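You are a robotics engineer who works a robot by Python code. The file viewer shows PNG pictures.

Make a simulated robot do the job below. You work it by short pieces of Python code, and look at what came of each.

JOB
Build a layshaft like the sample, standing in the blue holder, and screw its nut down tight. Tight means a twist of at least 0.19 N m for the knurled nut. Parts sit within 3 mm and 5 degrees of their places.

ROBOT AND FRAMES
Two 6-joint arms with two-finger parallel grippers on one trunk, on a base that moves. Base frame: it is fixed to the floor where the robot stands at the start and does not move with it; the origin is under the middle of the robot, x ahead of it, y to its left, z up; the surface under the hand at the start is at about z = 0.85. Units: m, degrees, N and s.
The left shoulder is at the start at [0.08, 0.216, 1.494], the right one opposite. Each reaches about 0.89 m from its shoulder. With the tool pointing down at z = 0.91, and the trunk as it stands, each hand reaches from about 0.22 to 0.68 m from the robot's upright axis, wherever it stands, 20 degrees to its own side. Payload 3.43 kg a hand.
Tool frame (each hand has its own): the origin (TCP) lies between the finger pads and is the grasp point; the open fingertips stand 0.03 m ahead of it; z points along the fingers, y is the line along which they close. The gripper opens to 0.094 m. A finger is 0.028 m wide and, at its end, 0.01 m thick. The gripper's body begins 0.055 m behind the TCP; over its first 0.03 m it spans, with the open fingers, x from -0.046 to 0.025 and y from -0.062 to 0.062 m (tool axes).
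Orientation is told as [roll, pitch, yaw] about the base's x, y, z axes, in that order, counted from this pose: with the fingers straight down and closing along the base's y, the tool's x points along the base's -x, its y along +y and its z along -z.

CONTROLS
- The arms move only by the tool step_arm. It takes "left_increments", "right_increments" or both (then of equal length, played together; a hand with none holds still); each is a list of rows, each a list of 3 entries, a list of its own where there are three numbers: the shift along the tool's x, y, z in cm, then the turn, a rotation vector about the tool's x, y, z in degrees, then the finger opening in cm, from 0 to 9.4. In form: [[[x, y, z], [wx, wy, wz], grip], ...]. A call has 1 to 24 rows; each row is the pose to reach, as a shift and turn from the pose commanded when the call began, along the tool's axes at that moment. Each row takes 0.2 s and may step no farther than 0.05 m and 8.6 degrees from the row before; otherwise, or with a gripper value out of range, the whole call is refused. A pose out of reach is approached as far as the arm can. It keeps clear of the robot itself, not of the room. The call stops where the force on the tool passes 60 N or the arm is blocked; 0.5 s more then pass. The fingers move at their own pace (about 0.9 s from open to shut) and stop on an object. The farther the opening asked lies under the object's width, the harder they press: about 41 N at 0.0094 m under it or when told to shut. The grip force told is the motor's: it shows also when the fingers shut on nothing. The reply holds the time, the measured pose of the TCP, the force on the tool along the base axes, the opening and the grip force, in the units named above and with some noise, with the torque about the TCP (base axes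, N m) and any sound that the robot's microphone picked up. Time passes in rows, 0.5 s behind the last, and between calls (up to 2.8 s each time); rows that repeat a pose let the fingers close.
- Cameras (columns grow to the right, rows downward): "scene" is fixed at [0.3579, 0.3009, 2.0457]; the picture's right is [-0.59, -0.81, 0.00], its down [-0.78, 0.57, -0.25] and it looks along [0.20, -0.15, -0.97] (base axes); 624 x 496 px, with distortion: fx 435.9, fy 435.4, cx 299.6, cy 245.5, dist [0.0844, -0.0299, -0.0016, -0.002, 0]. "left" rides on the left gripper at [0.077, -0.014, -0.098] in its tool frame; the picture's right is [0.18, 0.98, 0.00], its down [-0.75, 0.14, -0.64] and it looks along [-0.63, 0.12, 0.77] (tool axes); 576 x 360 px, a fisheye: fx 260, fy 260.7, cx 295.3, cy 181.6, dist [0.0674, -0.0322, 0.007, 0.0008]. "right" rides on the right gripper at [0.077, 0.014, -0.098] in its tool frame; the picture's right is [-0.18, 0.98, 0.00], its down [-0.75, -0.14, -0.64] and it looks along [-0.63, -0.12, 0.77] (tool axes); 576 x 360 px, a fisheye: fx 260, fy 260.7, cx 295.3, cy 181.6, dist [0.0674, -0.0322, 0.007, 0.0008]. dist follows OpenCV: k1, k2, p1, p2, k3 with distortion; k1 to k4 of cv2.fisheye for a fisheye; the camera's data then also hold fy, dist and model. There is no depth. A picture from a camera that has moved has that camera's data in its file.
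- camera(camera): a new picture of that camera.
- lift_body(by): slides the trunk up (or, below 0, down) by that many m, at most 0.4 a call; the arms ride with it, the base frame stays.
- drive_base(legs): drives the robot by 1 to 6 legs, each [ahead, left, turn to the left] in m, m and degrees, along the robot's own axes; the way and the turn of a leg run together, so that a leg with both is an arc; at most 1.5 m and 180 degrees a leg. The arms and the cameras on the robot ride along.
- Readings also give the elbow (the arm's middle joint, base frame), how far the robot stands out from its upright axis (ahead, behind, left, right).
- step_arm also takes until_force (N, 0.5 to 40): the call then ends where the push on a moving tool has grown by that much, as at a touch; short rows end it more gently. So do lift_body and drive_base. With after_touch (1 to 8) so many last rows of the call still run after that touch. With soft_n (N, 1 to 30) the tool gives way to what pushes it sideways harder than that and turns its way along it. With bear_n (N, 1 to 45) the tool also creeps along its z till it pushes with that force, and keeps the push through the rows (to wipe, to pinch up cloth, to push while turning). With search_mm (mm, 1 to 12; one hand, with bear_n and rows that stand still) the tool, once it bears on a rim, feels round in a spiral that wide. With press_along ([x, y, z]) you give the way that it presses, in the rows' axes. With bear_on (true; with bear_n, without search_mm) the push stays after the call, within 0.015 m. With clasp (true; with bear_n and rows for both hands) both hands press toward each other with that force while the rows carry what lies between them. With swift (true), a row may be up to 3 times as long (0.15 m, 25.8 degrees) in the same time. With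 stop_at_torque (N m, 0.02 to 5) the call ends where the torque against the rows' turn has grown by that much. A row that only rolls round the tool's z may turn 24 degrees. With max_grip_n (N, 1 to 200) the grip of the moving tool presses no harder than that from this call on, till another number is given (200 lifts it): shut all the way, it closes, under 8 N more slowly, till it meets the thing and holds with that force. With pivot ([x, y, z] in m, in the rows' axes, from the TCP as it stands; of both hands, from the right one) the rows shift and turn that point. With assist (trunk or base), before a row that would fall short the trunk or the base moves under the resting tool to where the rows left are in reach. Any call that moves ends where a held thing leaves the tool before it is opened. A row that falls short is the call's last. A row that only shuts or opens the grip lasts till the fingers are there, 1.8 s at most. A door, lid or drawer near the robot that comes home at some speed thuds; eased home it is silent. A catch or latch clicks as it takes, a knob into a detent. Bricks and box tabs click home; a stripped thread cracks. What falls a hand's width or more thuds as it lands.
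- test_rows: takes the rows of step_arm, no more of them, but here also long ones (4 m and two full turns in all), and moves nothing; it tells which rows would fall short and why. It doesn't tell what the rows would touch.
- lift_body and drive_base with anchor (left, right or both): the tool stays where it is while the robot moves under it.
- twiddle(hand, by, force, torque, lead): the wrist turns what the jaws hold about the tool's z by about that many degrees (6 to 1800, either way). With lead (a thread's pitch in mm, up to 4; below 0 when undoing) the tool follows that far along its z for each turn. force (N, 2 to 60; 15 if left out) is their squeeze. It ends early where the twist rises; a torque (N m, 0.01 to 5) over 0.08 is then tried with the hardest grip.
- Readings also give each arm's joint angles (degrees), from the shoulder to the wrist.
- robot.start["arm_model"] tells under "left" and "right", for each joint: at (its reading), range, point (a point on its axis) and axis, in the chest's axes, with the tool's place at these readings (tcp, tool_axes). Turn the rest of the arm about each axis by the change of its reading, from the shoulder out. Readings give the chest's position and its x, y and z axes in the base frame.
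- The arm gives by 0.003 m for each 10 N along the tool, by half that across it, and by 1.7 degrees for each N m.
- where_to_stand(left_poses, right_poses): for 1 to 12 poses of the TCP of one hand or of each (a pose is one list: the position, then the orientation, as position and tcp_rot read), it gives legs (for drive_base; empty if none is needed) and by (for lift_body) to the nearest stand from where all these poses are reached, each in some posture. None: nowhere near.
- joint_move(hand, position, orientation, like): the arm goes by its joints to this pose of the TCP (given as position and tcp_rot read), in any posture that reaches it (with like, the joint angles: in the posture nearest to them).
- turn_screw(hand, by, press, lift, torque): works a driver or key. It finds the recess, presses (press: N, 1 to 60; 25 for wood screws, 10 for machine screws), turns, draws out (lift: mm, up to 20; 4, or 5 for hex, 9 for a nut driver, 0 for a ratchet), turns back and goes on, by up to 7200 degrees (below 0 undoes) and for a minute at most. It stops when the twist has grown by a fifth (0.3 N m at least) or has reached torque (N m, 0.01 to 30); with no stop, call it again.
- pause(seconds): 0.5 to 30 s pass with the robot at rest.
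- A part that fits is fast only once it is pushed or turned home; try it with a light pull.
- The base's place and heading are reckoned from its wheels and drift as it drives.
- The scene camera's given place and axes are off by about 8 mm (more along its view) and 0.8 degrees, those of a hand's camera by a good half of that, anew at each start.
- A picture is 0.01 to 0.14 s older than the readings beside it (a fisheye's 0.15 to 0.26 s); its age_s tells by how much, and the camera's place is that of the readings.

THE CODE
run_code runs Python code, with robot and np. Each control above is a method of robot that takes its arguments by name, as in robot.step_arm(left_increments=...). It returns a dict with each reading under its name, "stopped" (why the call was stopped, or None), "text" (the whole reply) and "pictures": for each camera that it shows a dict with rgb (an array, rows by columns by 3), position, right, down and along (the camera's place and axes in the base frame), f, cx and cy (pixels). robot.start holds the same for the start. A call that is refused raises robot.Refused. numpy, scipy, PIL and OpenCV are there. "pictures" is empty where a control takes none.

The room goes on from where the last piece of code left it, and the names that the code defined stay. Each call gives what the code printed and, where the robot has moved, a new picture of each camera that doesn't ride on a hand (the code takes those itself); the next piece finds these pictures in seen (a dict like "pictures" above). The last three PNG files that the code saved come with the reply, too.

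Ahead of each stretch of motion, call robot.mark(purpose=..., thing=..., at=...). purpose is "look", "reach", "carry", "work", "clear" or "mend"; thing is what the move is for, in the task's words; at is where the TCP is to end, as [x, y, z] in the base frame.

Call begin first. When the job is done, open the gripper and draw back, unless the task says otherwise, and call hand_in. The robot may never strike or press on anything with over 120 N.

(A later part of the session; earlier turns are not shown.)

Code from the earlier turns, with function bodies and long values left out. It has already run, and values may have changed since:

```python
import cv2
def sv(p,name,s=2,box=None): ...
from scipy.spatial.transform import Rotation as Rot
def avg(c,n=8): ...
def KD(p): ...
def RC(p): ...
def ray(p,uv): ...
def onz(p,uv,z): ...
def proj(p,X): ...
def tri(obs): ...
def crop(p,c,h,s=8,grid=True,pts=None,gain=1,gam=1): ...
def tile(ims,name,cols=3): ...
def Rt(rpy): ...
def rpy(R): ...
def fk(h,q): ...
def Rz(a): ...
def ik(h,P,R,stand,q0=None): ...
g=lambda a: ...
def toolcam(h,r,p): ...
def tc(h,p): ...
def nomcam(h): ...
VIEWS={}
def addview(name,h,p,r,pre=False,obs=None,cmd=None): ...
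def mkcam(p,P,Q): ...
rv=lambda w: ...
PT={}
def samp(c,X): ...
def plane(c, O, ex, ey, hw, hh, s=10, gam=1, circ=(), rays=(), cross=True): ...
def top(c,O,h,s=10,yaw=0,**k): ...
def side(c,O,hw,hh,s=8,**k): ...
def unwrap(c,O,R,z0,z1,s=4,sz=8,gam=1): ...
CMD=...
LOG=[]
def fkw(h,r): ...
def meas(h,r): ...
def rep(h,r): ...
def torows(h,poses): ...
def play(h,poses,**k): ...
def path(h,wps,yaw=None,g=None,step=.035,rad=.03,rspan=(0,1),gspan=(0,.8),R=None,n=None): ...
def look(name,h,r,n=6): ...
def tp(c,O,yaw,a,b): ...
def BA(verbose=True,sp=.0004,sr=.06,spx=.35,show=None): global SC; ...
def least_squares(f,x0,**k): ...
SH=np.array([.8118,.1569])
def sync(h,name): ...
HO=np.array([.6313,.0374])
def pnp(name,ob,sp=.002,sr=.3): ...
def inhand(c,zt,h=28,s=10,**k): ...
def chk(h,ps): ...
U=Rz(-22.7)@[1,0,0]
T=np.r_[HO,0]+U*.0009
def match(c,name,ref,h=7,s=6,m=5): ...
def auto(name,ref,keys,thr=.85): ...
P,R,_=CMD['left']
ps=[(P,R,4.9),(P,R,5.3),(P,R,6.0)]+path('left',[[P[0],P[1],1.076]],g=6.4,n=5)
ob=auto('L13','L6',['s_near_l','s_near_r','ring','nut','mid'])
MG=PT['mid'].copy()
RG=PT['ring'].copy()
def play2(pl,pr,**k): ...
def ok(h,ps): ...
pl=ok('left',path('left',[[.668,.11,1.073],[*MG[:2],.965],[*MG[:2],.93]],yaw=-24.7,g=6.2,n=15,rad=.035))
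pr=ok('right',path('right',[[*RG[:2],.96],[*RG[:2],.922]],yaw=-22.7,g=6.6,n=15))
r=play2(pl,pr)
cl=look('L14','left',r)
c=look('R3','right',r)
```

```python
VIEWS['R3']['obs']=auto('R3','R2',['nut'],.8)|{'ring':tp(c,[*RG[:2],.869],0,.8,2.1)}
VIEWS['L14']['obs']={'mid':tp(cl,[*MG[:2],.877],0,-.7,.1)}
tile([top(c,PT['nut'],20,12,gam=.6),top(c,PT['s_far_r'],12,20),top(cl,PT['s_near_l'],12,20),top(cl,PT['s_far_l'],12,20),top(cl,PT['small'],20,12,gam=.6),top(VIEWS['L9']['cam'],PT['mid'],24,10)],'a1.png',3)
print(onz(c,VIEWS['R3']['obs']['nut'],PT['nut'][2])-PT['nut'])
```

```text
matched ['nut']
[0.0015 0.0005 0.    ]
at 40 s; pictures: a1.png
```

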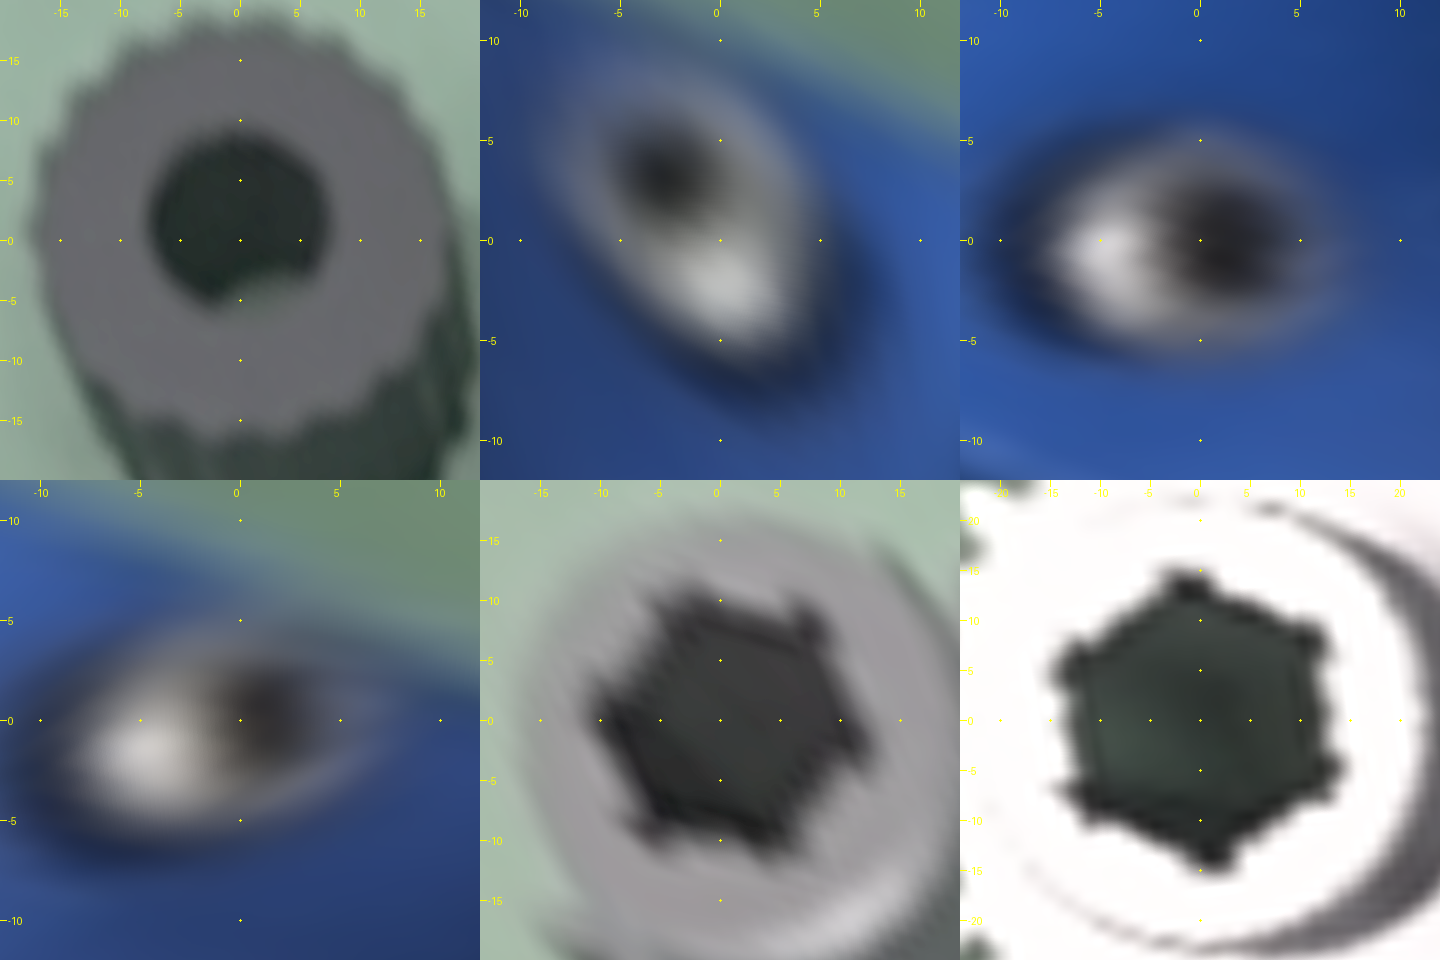

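```python
VIEWS['R3']['obs']|={'nut':tp(c,PT['nut'],0,-.2,1.5),'s_far_r':tp(c,PT['s_far_r'],0,-1.6,1.8)}
VIEWS['L14']['obs']|={'s_near_l':tp(cl,PT['s_near_l'],0,0,-.3),'s_far_l':tp(cl,PT['s_far_l'],0,-.3,-.5),'small':tp(cl,PT['small'],0,.8,-.3)}
VIEWS['L9']['obs']|={'mid':tp(VIEWS['L9']['cam'],PT['mid'],0,-.2,-.1)}
for n_ in('L10','L11','L13'):VIEWS[n_]['obs']={k:v for k,v in VIEWS[n_]['obs'].items() if k[0] in 'sh'}
BA(show=['mid','ring','nut','sm','htop'],sp=.0005)
RG=PT['ring'].copy();sync('right','R3')
robot.mark(purpose='reach',thing='brass spacer',at=[*RG[:2],.889])
ps=path('right',[[*RG[:2],.889]],yaw=-22.7,g=6.0,n=4);P,R,_=ps[-1];ps+=[(P,R,4.2)]
r=play('right',ps)
c=look('R4','right',r)
assert .044<r['right_opening']<.052
robot.mark(purpose='carry',thing='brass spacer',at=[*HO,.981])
ps=ok('right',path('right',[[*RG[:2],.97],[.60,-.11,1.081],[*HO,1.08]],rad=.06,step=.04))
r=play('right',ps)
c=look('R5','right',r);sv(c,'r.png')
tile([inhand(c,.020,circ=[20,24.5]),top(c,[*HO,1.0335],14,20,yaw=-22.7,circ=[7]),top(c,[*HO,.8644],70,4,yaw=-22.7)],'a1.png',3)
```

```text
left 0.16
right 0.21
L0 rms 0.24 {'t_near_r': [-0.7, 0.0]} [-0.1 -0.   0.5]
R0 rms 0.1 {} [0.1 0.  0. ]
L1 rms 0.16 {} [ 2.1  2.4 -1.2]
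L2 rms 0.11 {} [0.  0.6 0. ]
R2 rms 0.35 {'ring': [-0.1, 1.2]} [ 0.5 -0.2  0.4]
L3 rms 0.07 {} [ 0.1 -0.3  0.1]
L4 rms 0.13 {} [ 1.  -0.1 -0.8]
L5 rms 0.06 {} [-0.6 -0.9 -0.5]
L6 rms 0.1 {} [-0.8  0.3 -0.2]
L7 rms 0.09 {} [-0.4 -0.2  0.2]
L9 rms 0.08 {} [-0.1  0.2 -0.3]
L10 rms 0.12 {} [-0.1 -0.9  0. ]
L11 rms 0.22 {} [0.3 0.6 0.6]
L13 rms 0.07 {} [ 0.1  0.1 -0. ]
L14 rms 0.06 {} [-0.  -0.1  0.1]
R3 rms 0.24 {} [-0.6  0.  -0.6]
S 0.16 {'t_far_l': [-0.6, -0.0]}
cam [-1.6 -2.4  1.9] [0.31 0.17 0.09] sd [0.6 0.2 1.1] [0.06 0.1  0.06]
cam [-1.4  2.3  2.7] [-0.25 -0.19  0.11] sd [0.6 0.3 1.1] [0.07 0.12 0.08]
od [-0.006  -0.0023 -0.011 ] g [ 0.0137  0.0475  0.0298  0.0245 -0.0643  0.0213  0.0387]
mid [0.69   0.3722 0.877 ] [0.7 0.4 1.4]
ring [ 0.4834 -0.2497  0.8684] [0.7 0.5 1.3]
nut [ 0.5762 -0.1567  0.8623] [0.8 0.5 1.3]
htop [0.6314 0.0374 1.0339] [0.7 0.3 1.3]
small [0.8147 0.5818 0.8751] [0.9 0.9 1.4]
t=41.8 stop=None pos=[0.4832, -0.2507, 0.8914] rot=[0.0, 0.2, -22.2] fk=[ 0.4824 -0.2506  0.8914] cmd=[ 0.4834 -0.2497  0.889 ] [  0.    0.  -22.7]
  F=[0.1, 0.1, 0.9] T=[-0.03, -0.03, 0.02] open=0.048 grip=24.6 q=[18.3, 30.6, 0.0, 46.8, -0.1, -77.4, -26.7] chest=[0.1844, 0.367, 1.4945]
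   right joints allow a turn about the tool's z of [200.0, -140.0]
R4 cam-implied [ 0.4815 -0.2514  0.8908] [ -0.1976   0.1203 -22.4684] read [ 0.4832 -0.2507  0.8914] [  0.    0.2 -22.2]
elbow,wrist,roll [(48, -78, -26), (52, -81, -26), (57, -85, -26), (63, -90, -26), (69, -95, -24), (73, -99, -21), (77, -103, -18), (79, -106, -14), (81, -109, -11), (83, -111, -7), (85, -113, -3), (86, -114, 1), (87, -114, 4), (88, -114, 7), (88, -115, 9), (88, -115, 10), (88, -115, 11)]
every row is in reach
t=45.5 stop=None pos=[0.63, 0.0365, 1.083] rot=[0.2, 0.0, -22.5] fk=[0.6294 0.0372 1.0833] cmd=[0.6313 0.0374 1.08  ] [  0.    0.  -22.7]
  F=[0.8, 0.0, -0.8] T=[0.0, -0.03, -0.03] open=0.048 grip=24.2 q=[-18.6, 26.4, 0.0, 88.8, 0.3, -115.2, 10.3] chest=[0.1845, 0.3668, 1.4945]
   right joints allow a turn about the tool's z of [160.0, -180.0]
R5 cam-implied [0.6306 0.0377 1.0823] [  0.1992  -0.017  -22.3649] read [0.63   0.0365 1.083 ] [  0.2   0.  -22.5]
at 46 s; pictures: scene, r.png, a1.png
```

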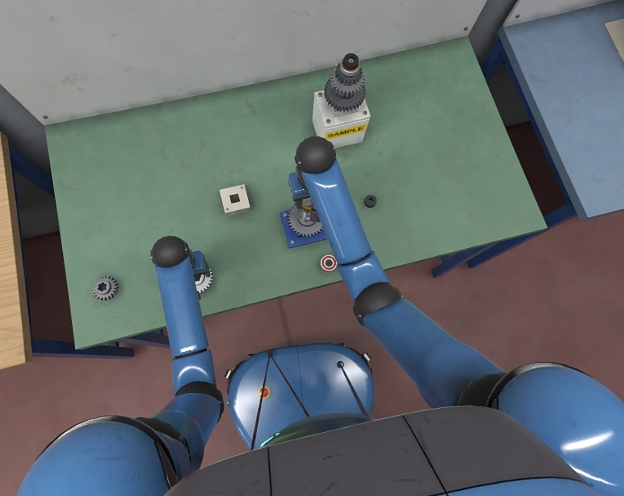

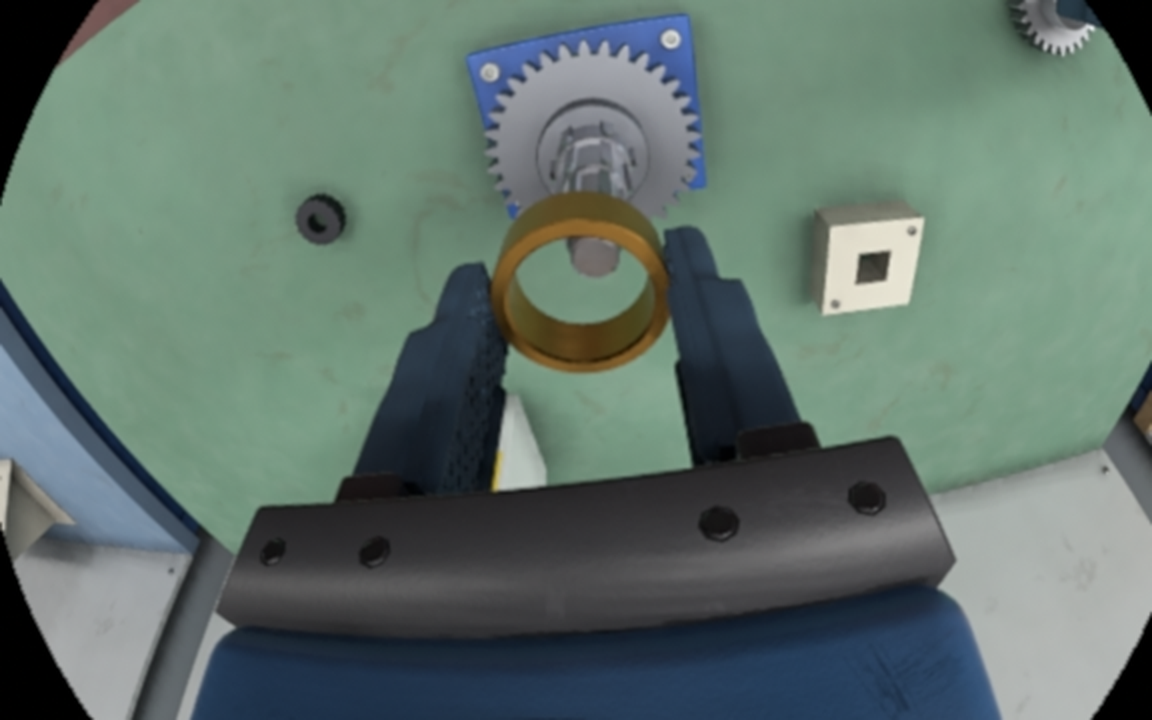

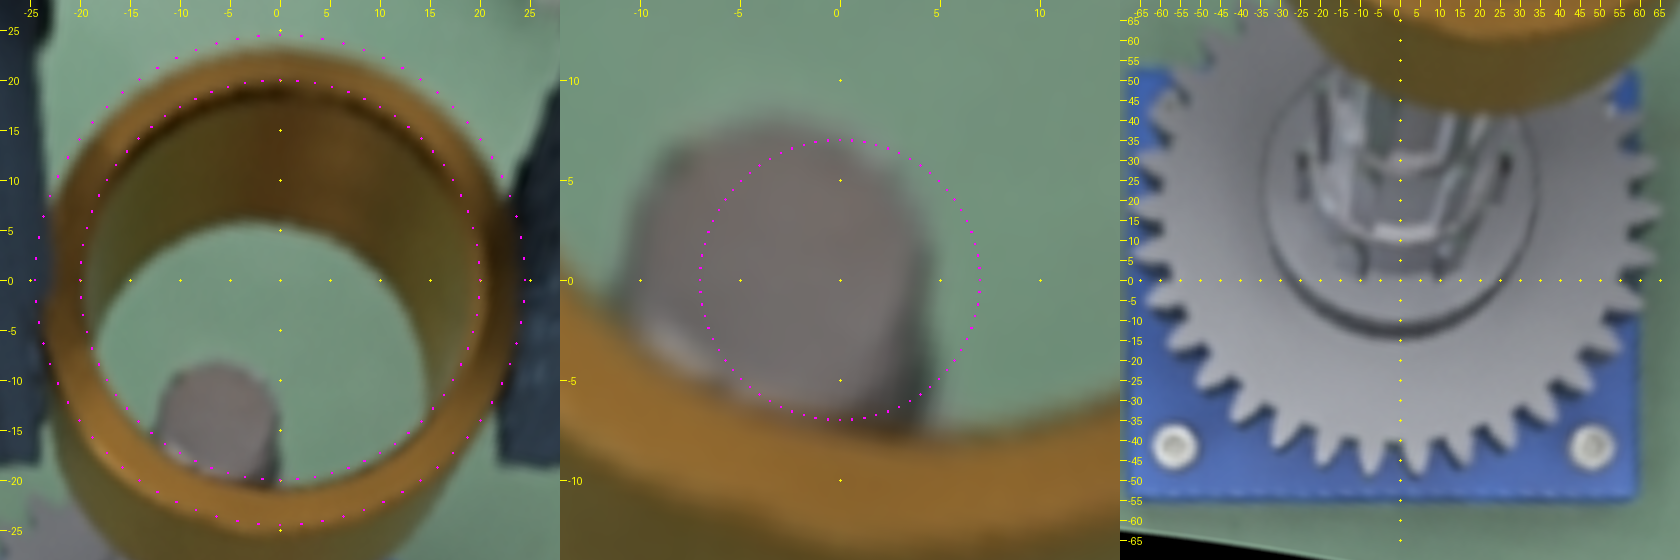

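```python
O=[*HO,.8644]
ob=auto('R5','L4',['st1','st2','st3','st4'],.8)|auto('R5','L6',['nut'],.8)|{'s_near_l':tp(c,O,-22.7,-56.4,-41.6),'s_near_r':tp(c,O,-22.7,48,-41.6),'htop':tp(c,[*HO,1.0335],-22.7,-3.1,.7)}
ob={k:v for k,v in ob.items() if k!='st2'}
print({k:((onz(c,u,PT[k][2])-PT[k])[:2]*1000).round(1) for k,u in ob.items()})
ob={k:v for k,v in ob.items() if k not in('st1','st3','st4')}
c=pnp('R5',ob,.002,.3);sync('right','R5')
robot.mark(purpose='carry',thing='brass spacer',at=[*HO,.981])
r=play('right',path('right',[[*HO,1.06],[*HO,1.005]],yaw=-22.7,step=.025,rspan=(0,.3)))
c=look('R6','right',r);sv(c,'r.png')
tile([top(c,[*HO,c['P'][2]-.0215],28,10,yaw=-22.7,circ=[20,24],gam=.7),top(c,[*HO,1.0335],14,20,yaw=-22.7,circ=[7],gam=.7),top(c,[*HO,.8644],70,4,yaw=-22.7)],'a1.png',3)
```

```text
matched ['st1', 'st3', 'st4']
matched ['nut']
{'st1': array([3.3, 3.7]), 'st3': array([2.2, 3.3]), 'st4': array([2.7, 4. ]), 'nut': array([1.2, 4.8]), 's_near_l': array([1.8, 4. ]), 's_near_r': array([1.5, 3.7]), 'htop': array([1.5, 2.7])}
pnp [0.6289 0.0346 1.0824] [ -0.1421  -0.0958 -22.3425] 0.08790176726204058
t=46.9 stop=None pos=[0.6316, 0.0411, 1.0056] rot=[0.3, 0.1, -22.8] fk=[0.6313 0.0405 1.0054] cmd=[0.6313 0.0374 1.005 ] [  0.    0.  -22.7]
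  F=[-0.6, 0.4, -1.7] T=[0.0, -0.02, -0.02] open=0.048 grip=25.0 q=[-19.0, 23.9, 0.0, 78.5, 0.3, -102.5, 11.2] chest=[0.1847, 0.3668, 1.4945]
   right joints allow a turn about the tool's z of [160.0, -180.0]
R6 cam-implied [0.6325 0.0424 1.0046] [  0.2452   0.0604 -22.946 ] read [0.6316 0.0411 1.0056] [  0.3   0.1 -22.8]
at 47 s; pictures: scene, r.png, a1.png
```

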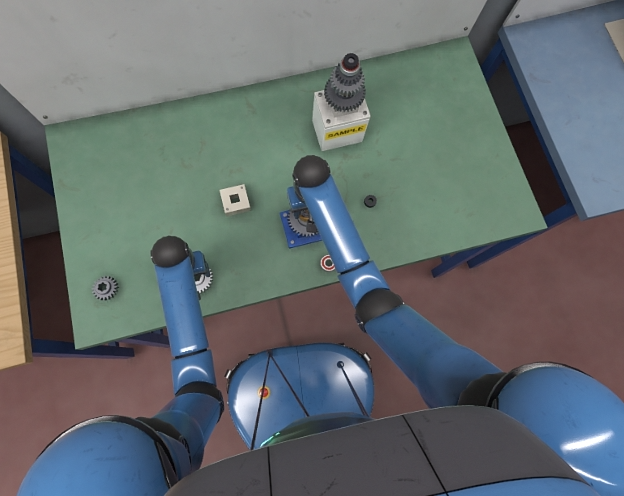

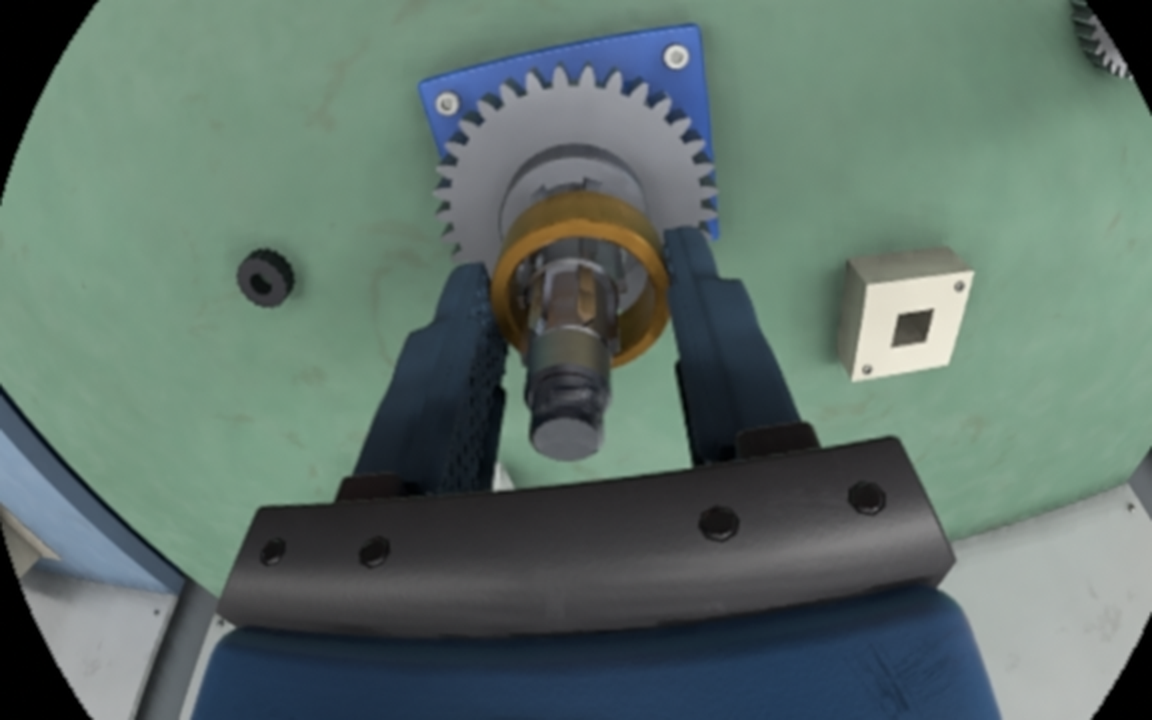

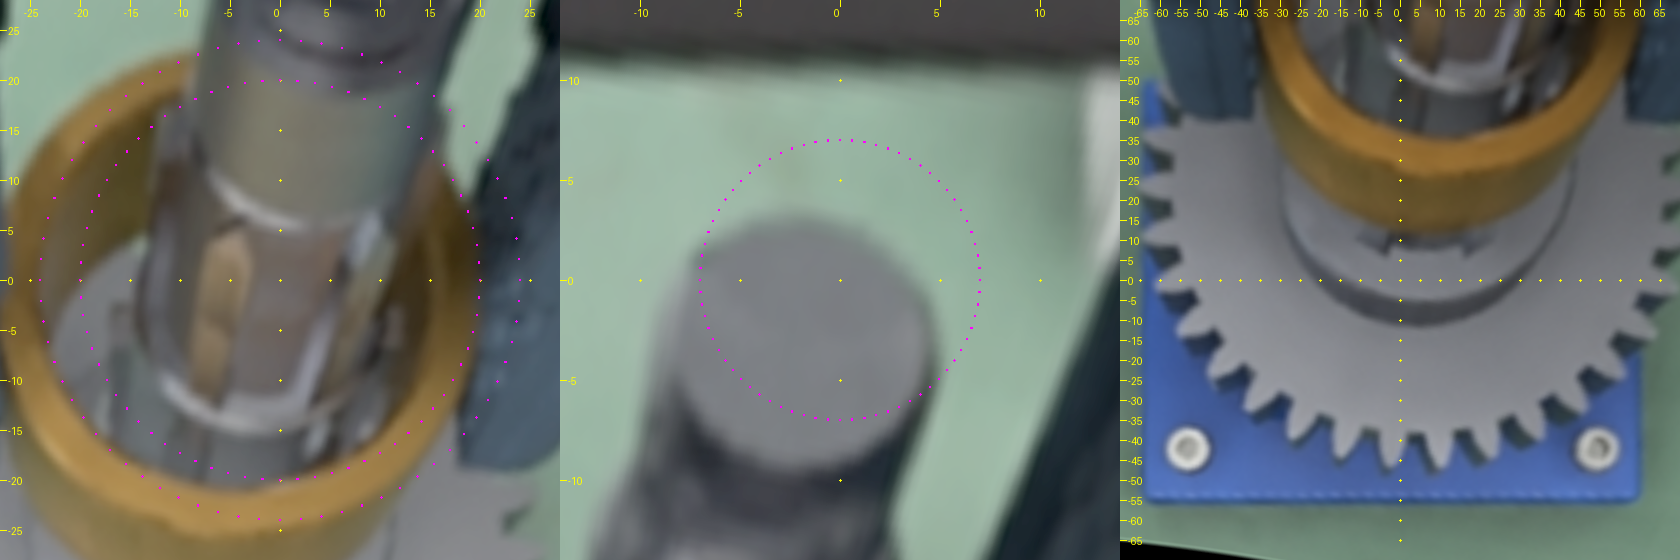

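```python
ob=auto('R6','R5',['nut'],.8)|{'s_near_l':tp(c,O,-22.7,-53,-42.3),'s_near_r':tp(c,O,-22.7,49.4,-42.2),'htop':tp(c,[*HO,1.0335],-22.7,-1.85,-3.0)}
c_=c
tile([top(c,[*SH,.8792],48,7,yaw=-22.6),top(VIEWS['R5']['cam'],[*SH,.8792],48,7,yaw=-22.6)],'a2.png')
c=pnp('R6',ob,.002,.3)
tile([top(c,[*HO,c['P'][2]-.0215],28,10,yaw=-22.7,circ=[20,24],gam=.7),top(c,[*HO,1.0339],14,20,yaw=-22.7,circ=[6.5],gam=.7),top(c,[*HO,.9245],58,5,yaw=-22.7,circ=[26,54])],'a1.png',3)
```

```text
matched ['nut']
pnp [0.6318 0.0406 1.0081] [  0.1276   0.0962 -22.8775] 0.06942686034409759
at 47 s; pictures: a2.png, a1.png
```

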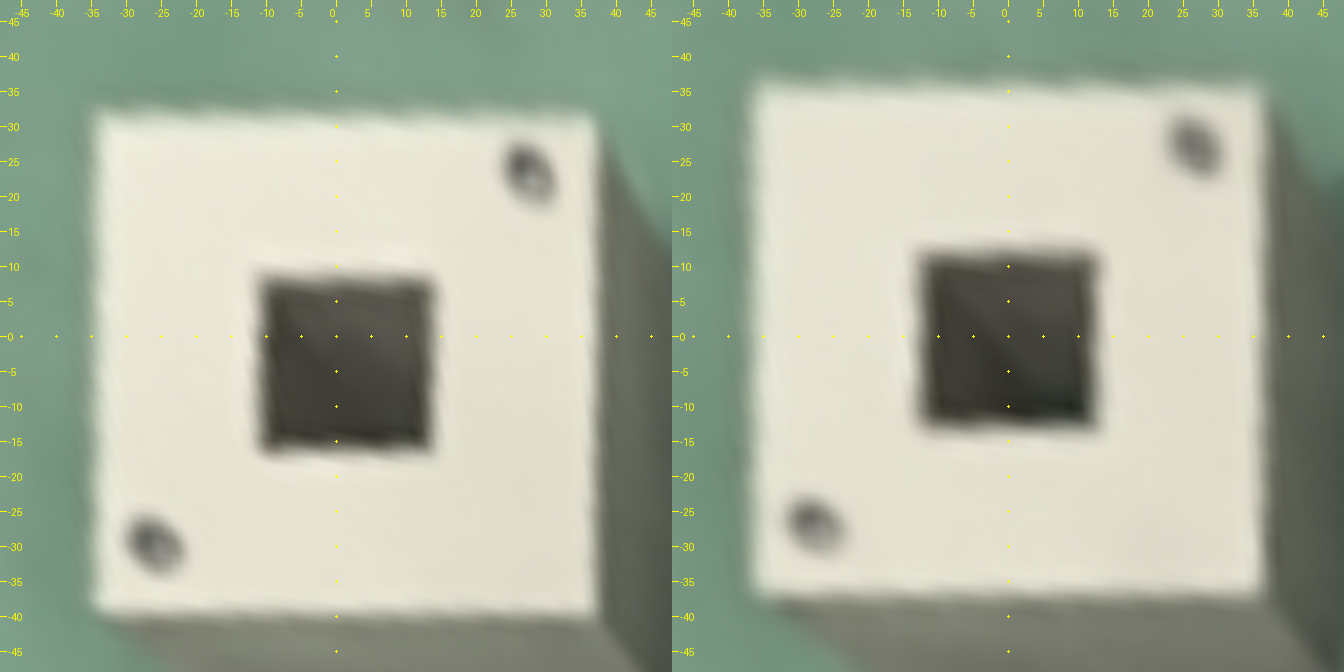

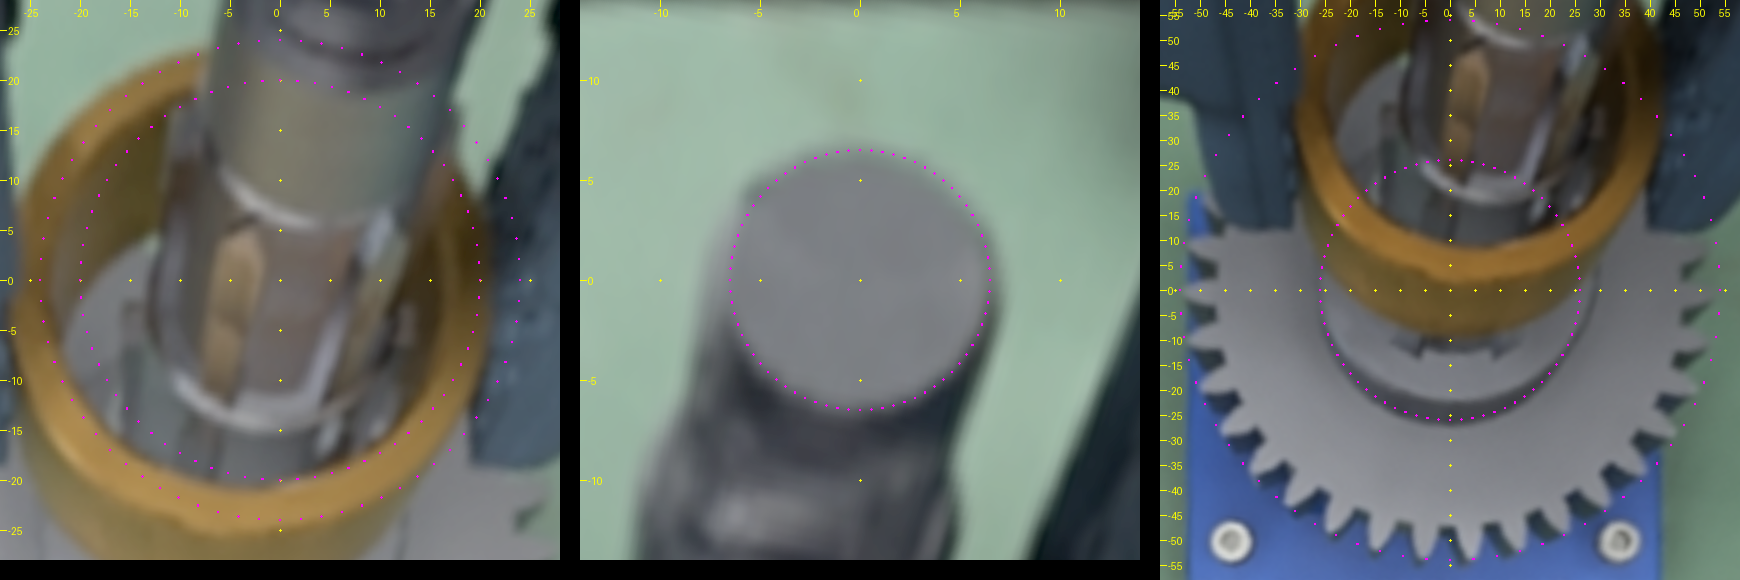

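```python
p=avg('right',4);print(p['age_s'],p['position'],VIEWS['R6']['p']['position'])
print(cv2.phaseCorrelate(g(VIEWS['R6']['p']['rgb'])[0:90,200:370].astype(float),g(p['rgb'])[0:90,200:370].astype(float)))
print(np.abs(g(VIEWS['R6']['p']['rgb']).astype(float)-g(p['rgb']))[190:235,260:310].mean())
```

```text
0.246 [0.567  0.0849 1.1027] [0.567  0.0849 1.1027]
((0.003444900986650623, 0.023456700971955513), 0.964636761215873)
4.5151111111111115
at 47 s; pictures: none, as the robot has not moved
```

```python
def path(h,wps,yaw=None,g=None,step=.04,rad=.03,rspan=(0,1),gspan=(0,.8),R=None,n=None,lin=False):
    P0,Ra,g0=CMD[h];W=[P0]+[np.array(w,float) for w in wps];pts=[W[0]]
    for i in range(1,len(W)-1):
        a,b,c=W[i-1:i+2];la,lc=np.linalg.norm(a-b),np.linalg.norm(c-b)
        A=b+(a-b)/la*min(rad,la*.5);C=b+(c-b)/lc*min(rad,lc*.5)
        pts+=[(1-t)**2*A+2*t*(1-t)*b+t*t*C for t in np.linspace(0,1,12)]
    pts=np.array(pts+[W[-1]]);s=np.r_[0,np.cumsum(np.linalg.norm(np.diff(pts,axis=0),axis=1))]
    Rb=R if R is not None else (Ra if yaw is None else Rt([0,0,yaw]));g=g0 if g is None else g
    w=Rot.from_matrix(Rb@Ra.T).as_rotvec();ang=np.degrees(np.linalg.norm(w))
    n=n or int(np.clip(np.ceil(max(s[-1]/step,ang/8/(rspan[1]-rspan[0]))+3.2),4,24));out=[]
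    wt=np.ones(n)
    if not lin: wt[:2]*=[.35,.75];wt[-3:]*=[.65,.25,.02]
    for u in np.cumsum(wt)/wt.sum():
        sp=lambda a:np.clip((u-a[0])/(a[1]-a[0]),0,1)
        out.append((np.array([np.interp(u*s[-1],s,pts[:,j]) for j in range(3)]),rv(w*sp(rspan))@Ra,g0+(g-g0)*sp(gspan)))
    return out
CMD['right'][0]=np.array([.632,.041,1.0053]);CMD['right'][1]=Rt([.1,0.05,-22.85])
T=np.r_[HO,0]+U*.0005
robot.mark(purpose='carry',thing='brass spacer',at=[*T[:2],.981])
r=play('right',path('right',[[*T[:2],1.002],[*T[:2],.9808]],yaw=-22.7,n=7,rspan=(0,.2)),until_force=6)
c=look('R7','right',r);sv(c,'r.png')
```

```text
t=48.5 stop=None pos=[0.6323, 0.0365, 0.9809] rot=[0.3, 0.1, -22.8] fk=[0.6312 0.0371 0.9808] cmd=[0.6318 0.0372 0.9808] [  0.    0.  -22.7]
  F=[-1.0, 0.0, 0.5] T=[0.03, 0.09, -0.03] open=0.048 grip=24.4 q=[-18.6, 23.8, 0.0, 74.2, 0.3, -98.1, 10.8] chest=[0.1842, 0.3671, 1.4945]
   right joints allow a turn about the tool's z of [160.0, -180.0]
R7 cam-implied [0.6317 0.0368 0.9797] [  0.2099   0.1686 -23.0167] read [0.6323 0.0365 0.9809] [  0.3   0.1 -22.8]
at 49 s; pictures: scene, r.png
```

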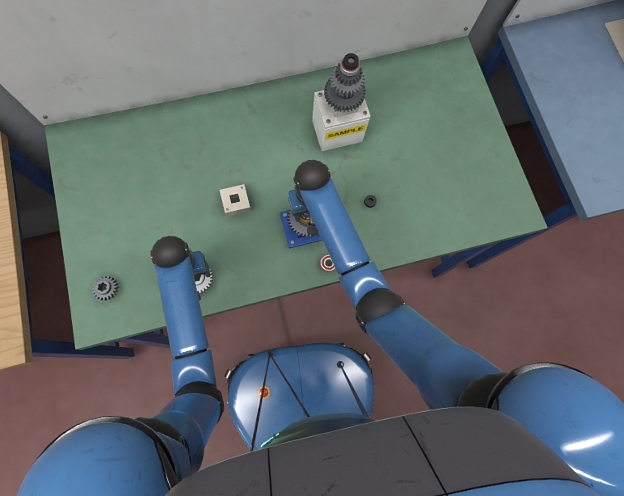

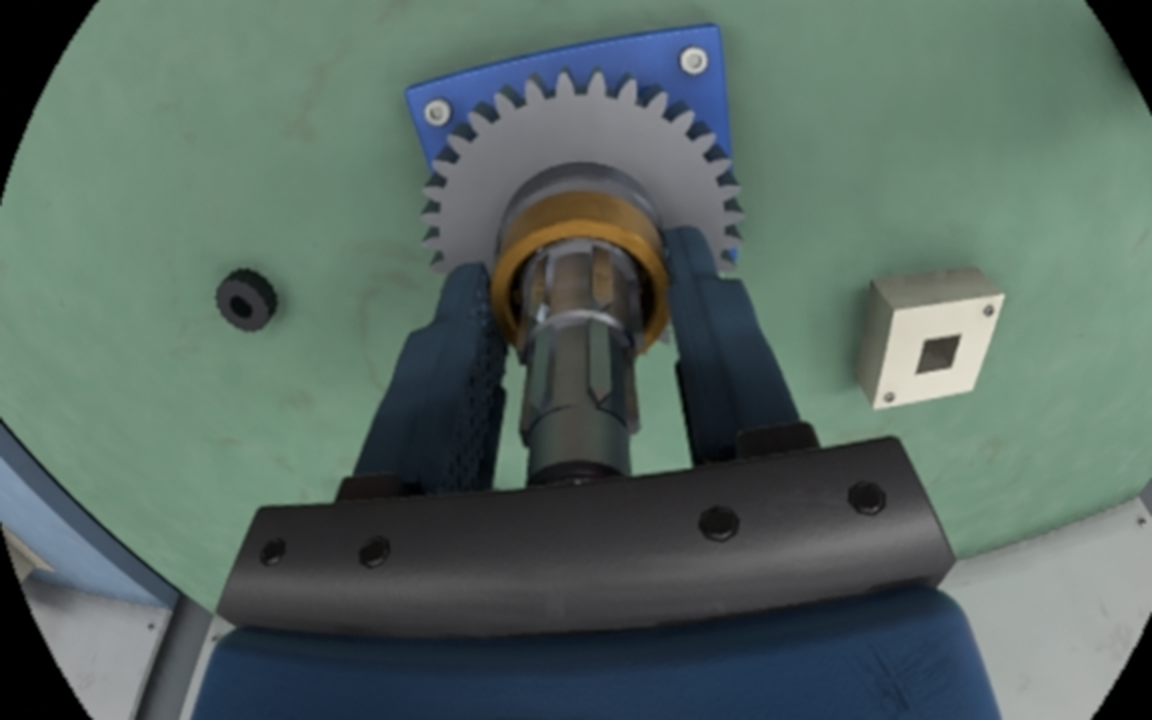

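```python
NT=PT['nut'].copy();MG=PT['mid'].copy()
P,R,_=CMD['right'];CMD['right'][2]=5.8
robot.mark(purpose='clear',thing='brass spacer',at=[*NT[:2],.925])
ps=ok('right',[(P,R,5.8)]+path('right',[[P[0],P[1],1.077],[.615,-.05,1.075],[*NT[:2],.98],[*NT[:2],.925]],g=5.0,gspan=(.6,1),rad=.02,step=.035))
r=play('right',ps)
c=look('R8','right',r);sv(c,'r.png')
CMD['left'][0]=np.array([.6887,.372,.9305]);CMD['left'][1]=Rt([0,.15,-24.5])
robot.mark(purpose='reach',thing='middle gear',at=[*MG[:2],.898])
ps=path('left',[[*MG[:2],.898]],yaw=-24.7,g=5.6,n=4)[:-1];P,R,_=ps[-1];ps+=[(np.r_[MG[:2],.898],R,3.2)]
r=play('left',ps)
cl=look('L15','left',r)
tile([inhand(cl,.021,circ=[13.5,22.5],rays=np.arange(30,390,60)),top(c,NT,28,10,gam=.6,circ=[7.5,17])],'a1.png')
```

```text
elbow,wrist,roll [(74, -98, 11), (76, -100, 11), (80, -105, 11), (85, -110, 11), (87, -114, 9), (87, -113, 5), (85, -113, 1), (82, -109, -2), (79, -105, -5), (74, -101, -8), (69, -97, -11), (62, -91, -12), (57, -86, -12), (54, -84, -12), (54, -84, -12)]
every row is in reach
t=52.2 stop=None pos=[0.5765, -0.1573, 0.9227] rot=[0.2, -0.1, -22.9] fk=[ 0.5758 -0.1579  0.9242] cmd=[ 0.5762 -0.1567  0.925 ] [  0.    0.  -22.7]
  F=[0.0, 0.9, 0.9] T=[0.03, 0.0, 0.01] open=0.0509 grip=0.1 q=[3.9, 30.1, 0.0, 53.8, 0.1, -83.8, -11.8] chest=[0.1844, 0.3668, 1.4945]
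   right joints allow a turn about the tool's z of [180.0, -160.0]
R8 cam-implied [ 0.5749 -0.1569  0.9229] [  0.1702  -0.0597 -22.9274] read [ 0.5765 -0.1573  0.9227] [  0.2  -0.1 -22.9]
t=54.1 stop=None pos=[0.6896, 0.3713, 0.8998] rot=[0.1, 0.0, -24.9] fk=[0.6903 0.3714 0.8997] cmd=[0.69   0.3722 0.898 ] [ -0.    0.  -24.7]
  F=[-0.2, 0.2, -0.3] T=[0.18, -0.12, -0.01] open=0.0451 grip=41.9 q=[7.5, 0.0, 0.0, 91.7, 0.0, -91.6, -1.8] chest=[0.1845, 0.3669, 1.4945]
   left joints allow a turn about the tool's z of [170.0, -170.0]
L15 cam-implied [0.6898 0.3721 0.8985] [ -0.0688   0.0224 -24.8149] read [0.6896 0.3713 0.8998] [  0.1   0.  -24.9]
at 54 s; pictures: scene, r.png, a1.png
```

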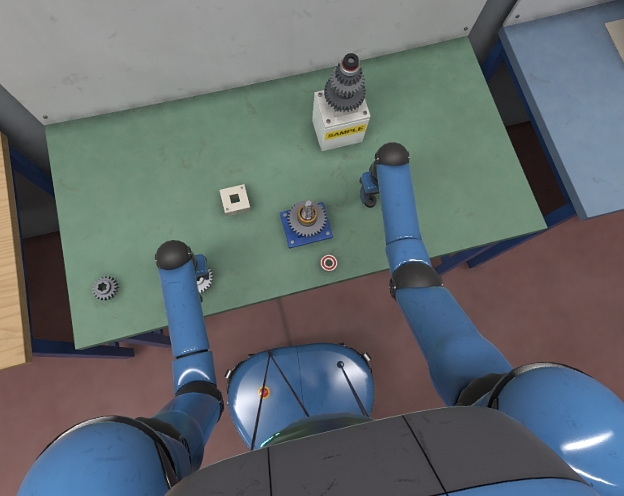

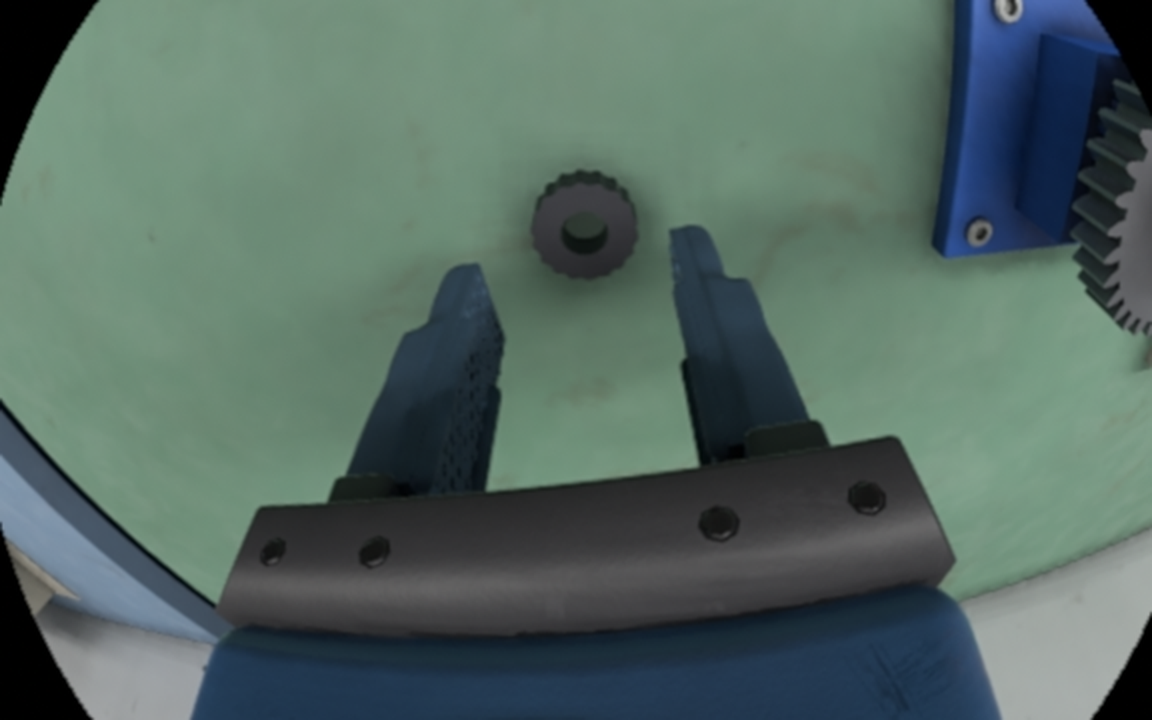

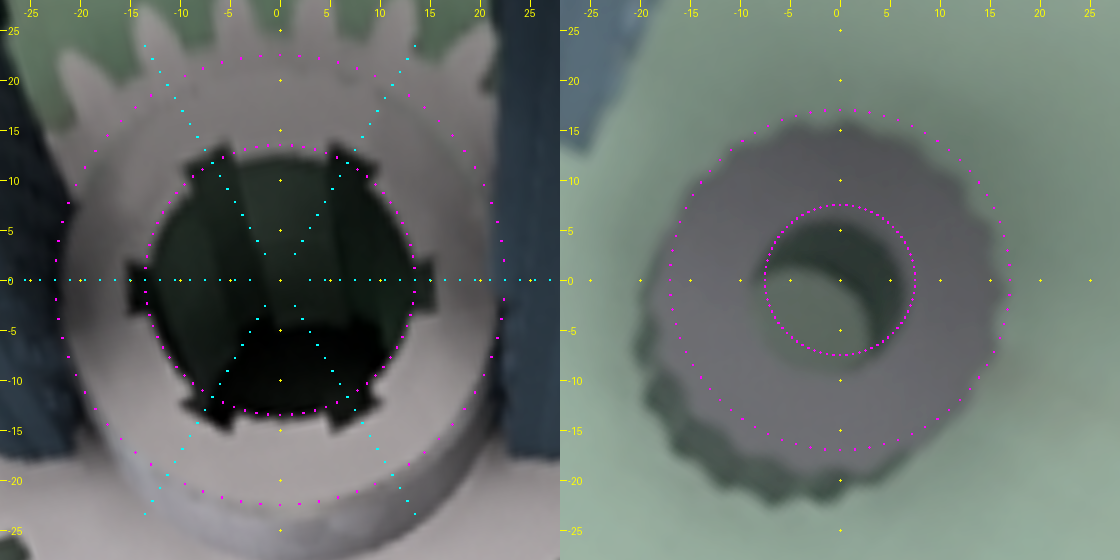

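```python
def chain(h,*segs):
    sv_=list(CMD[h]);out=[]
    for s in segs:
        ps=path(h,**s);out+=ps;CMD[h]=list(ps[-1])
    CMD[h]=sv_;return out
CMD['left'][0]=np.array([.6898,.3719,.8988])
T=np.r_[HO,0]+U*.0005
robot.mark(purpose='carry',thing='middle gear',at=[*T[:2],1.0055])
ps=ok('left',chain('left',dict(wps=[[*MG[:2],.95],[.70,.085,1.092],[*T[:2],1.092]],yaw=-22.9,rad=.04),dict(wps=[[*T[:2],1.068]],n=4)))
r=play('left',ps)
c=look('L16','left',r);sv(c,'l.png')
ob=auto('L16','L6',['s_near_l','s_near_r'])
print({k:((onz(c,u,PT[k][2])-PT[k])[:2]*1000).round(1) for k,u in ob.items()})
tile([top(c,[*HO,c['P'][2]-.0215],28,10,yaw=-22.7,circ=[13.5,22.5],rays=np.arange(30,390,60),gam=.7),top(c,[*HO,1.0339],14,20,yaw=-22.7,circ=[6.5],gam=.7),top(c,[*HO,.8644],70,4,yaw=-22.7)],'a1.png',3)
```

```text
elbow,wrist,roll [(94, -94, -2), (99, -99, -1), (101, -103, 3), (100, -105, 7), (99, -107, 11), (97, -109, 15), (94, -111, 18), (91, -112, 21), (87, -112, 24), (82, -112, 27), (79, -112, 30), (78, -112, 34), (77, -111, 36), (77, -111, 37), (77, -111, 38), (76, -110, 38), (75, -108, 38), (74, -108, 38), (74, -108, 38)]
every row is in reach
t=58.8 stop=None pos=[0.6313, 0.0375, 1.0683] rot=[0.2, 0.0, -23.3] fk=[0.6302 0.0361 1.0681] cmd=[0.6318 0.0372 1.068 ] [  0.    0.  -22.9]
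  F=[-0.1, -0.1, -5.7] T=[-0.02, -0.01, 0.0] open=0.0451 grip=41.1 q=[-30.0, 33.3, 0.0, 74.4, -0.2, -107.7, 37.3] chest=[0.1852, 0.365, 1.4946]
   left joints allow a turn about the tool's z of [210.0, -130.0]
L16 cam-implied [0.6305 0.0389 1.0666] [  0.0917  -0.1207 -23.2671] read [0.6313 0.0375 1.0683] [  0.2   0.  -23.3]
matched ['s_near_l', 's_near_r']
{'s_near_l': array([-0.7,  2.5]), 's_near_r': array([-0.7,  2.3])}
at 59 s; pictures: scene, l.png, a1.png
```

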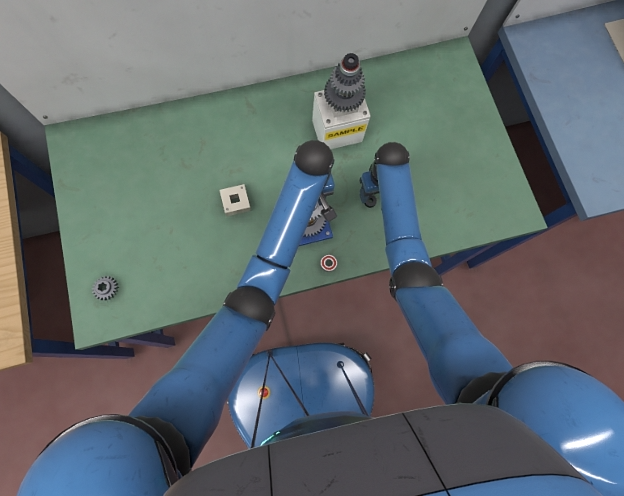

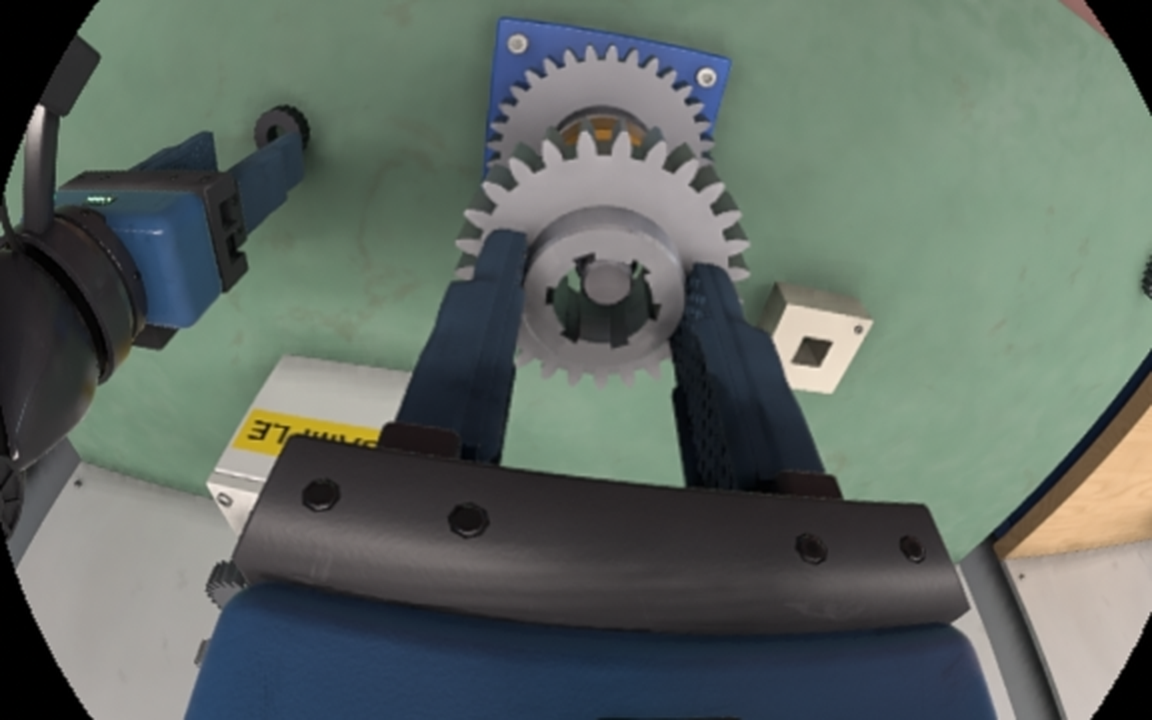

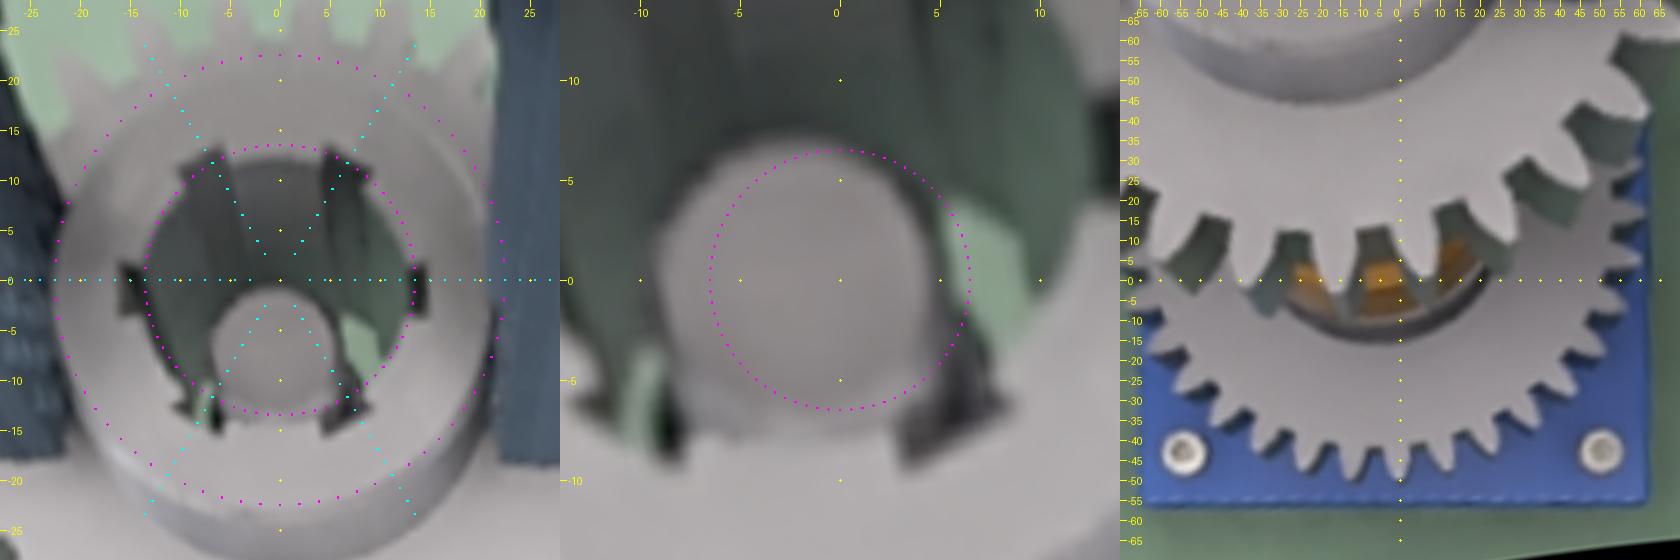

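```python
ob|={'htop':tp(c,[*HO,1.0339],-22.7,-2.3,.5)}
c=pnp('L16',ob,.001,.12);sync('left','L16')
robot.mark(purpose='work',thing='middle gear',at=[*T[:2],1.0055])
r=play('left',path('left',[[*T[:2],1.063],[*T[:2],1.002]],yaw=-22.9,n=13,rspan=(0,.1),lin=True),until_force=8)
c=look('L17','left',r);sv(c,'l.png')
```

```text
pnp [0.6308 0.0361 1.0657] [  0.1672  -0.3058 -23.2945] 0.2075913277872346
t=61.8 stop=None pos=[0.6316, 0.0367, 1.0073] rot=[-0.2, 0.1, -22.7] fk=[0.6324 0.0374 1.0073] cmd=[0.6318 0.0372 1.002 ] [  0.    0.  -22.9]
  F=[2.9, -2.6, -0.4] T=[0.03, -0.16, -0.01] open=0.0451 grip=40.9 q=[-29.7, 32.2, 0.0, 65.3, 0.1, -97.3, 37.8] chest=[0.1849, 0.3666, 1.4942]
   left joints allow a turn about the tool's z of [210.0, -130.0]
L17 cam-implied [0.6318 0.037  1.0076] [ -0.19    -0.0511 -22.6549] read [0.6316 0.0367 1.0073] [ -0.2   0.1 -22.7]
at 62 s; pictures: scene, l.png
```

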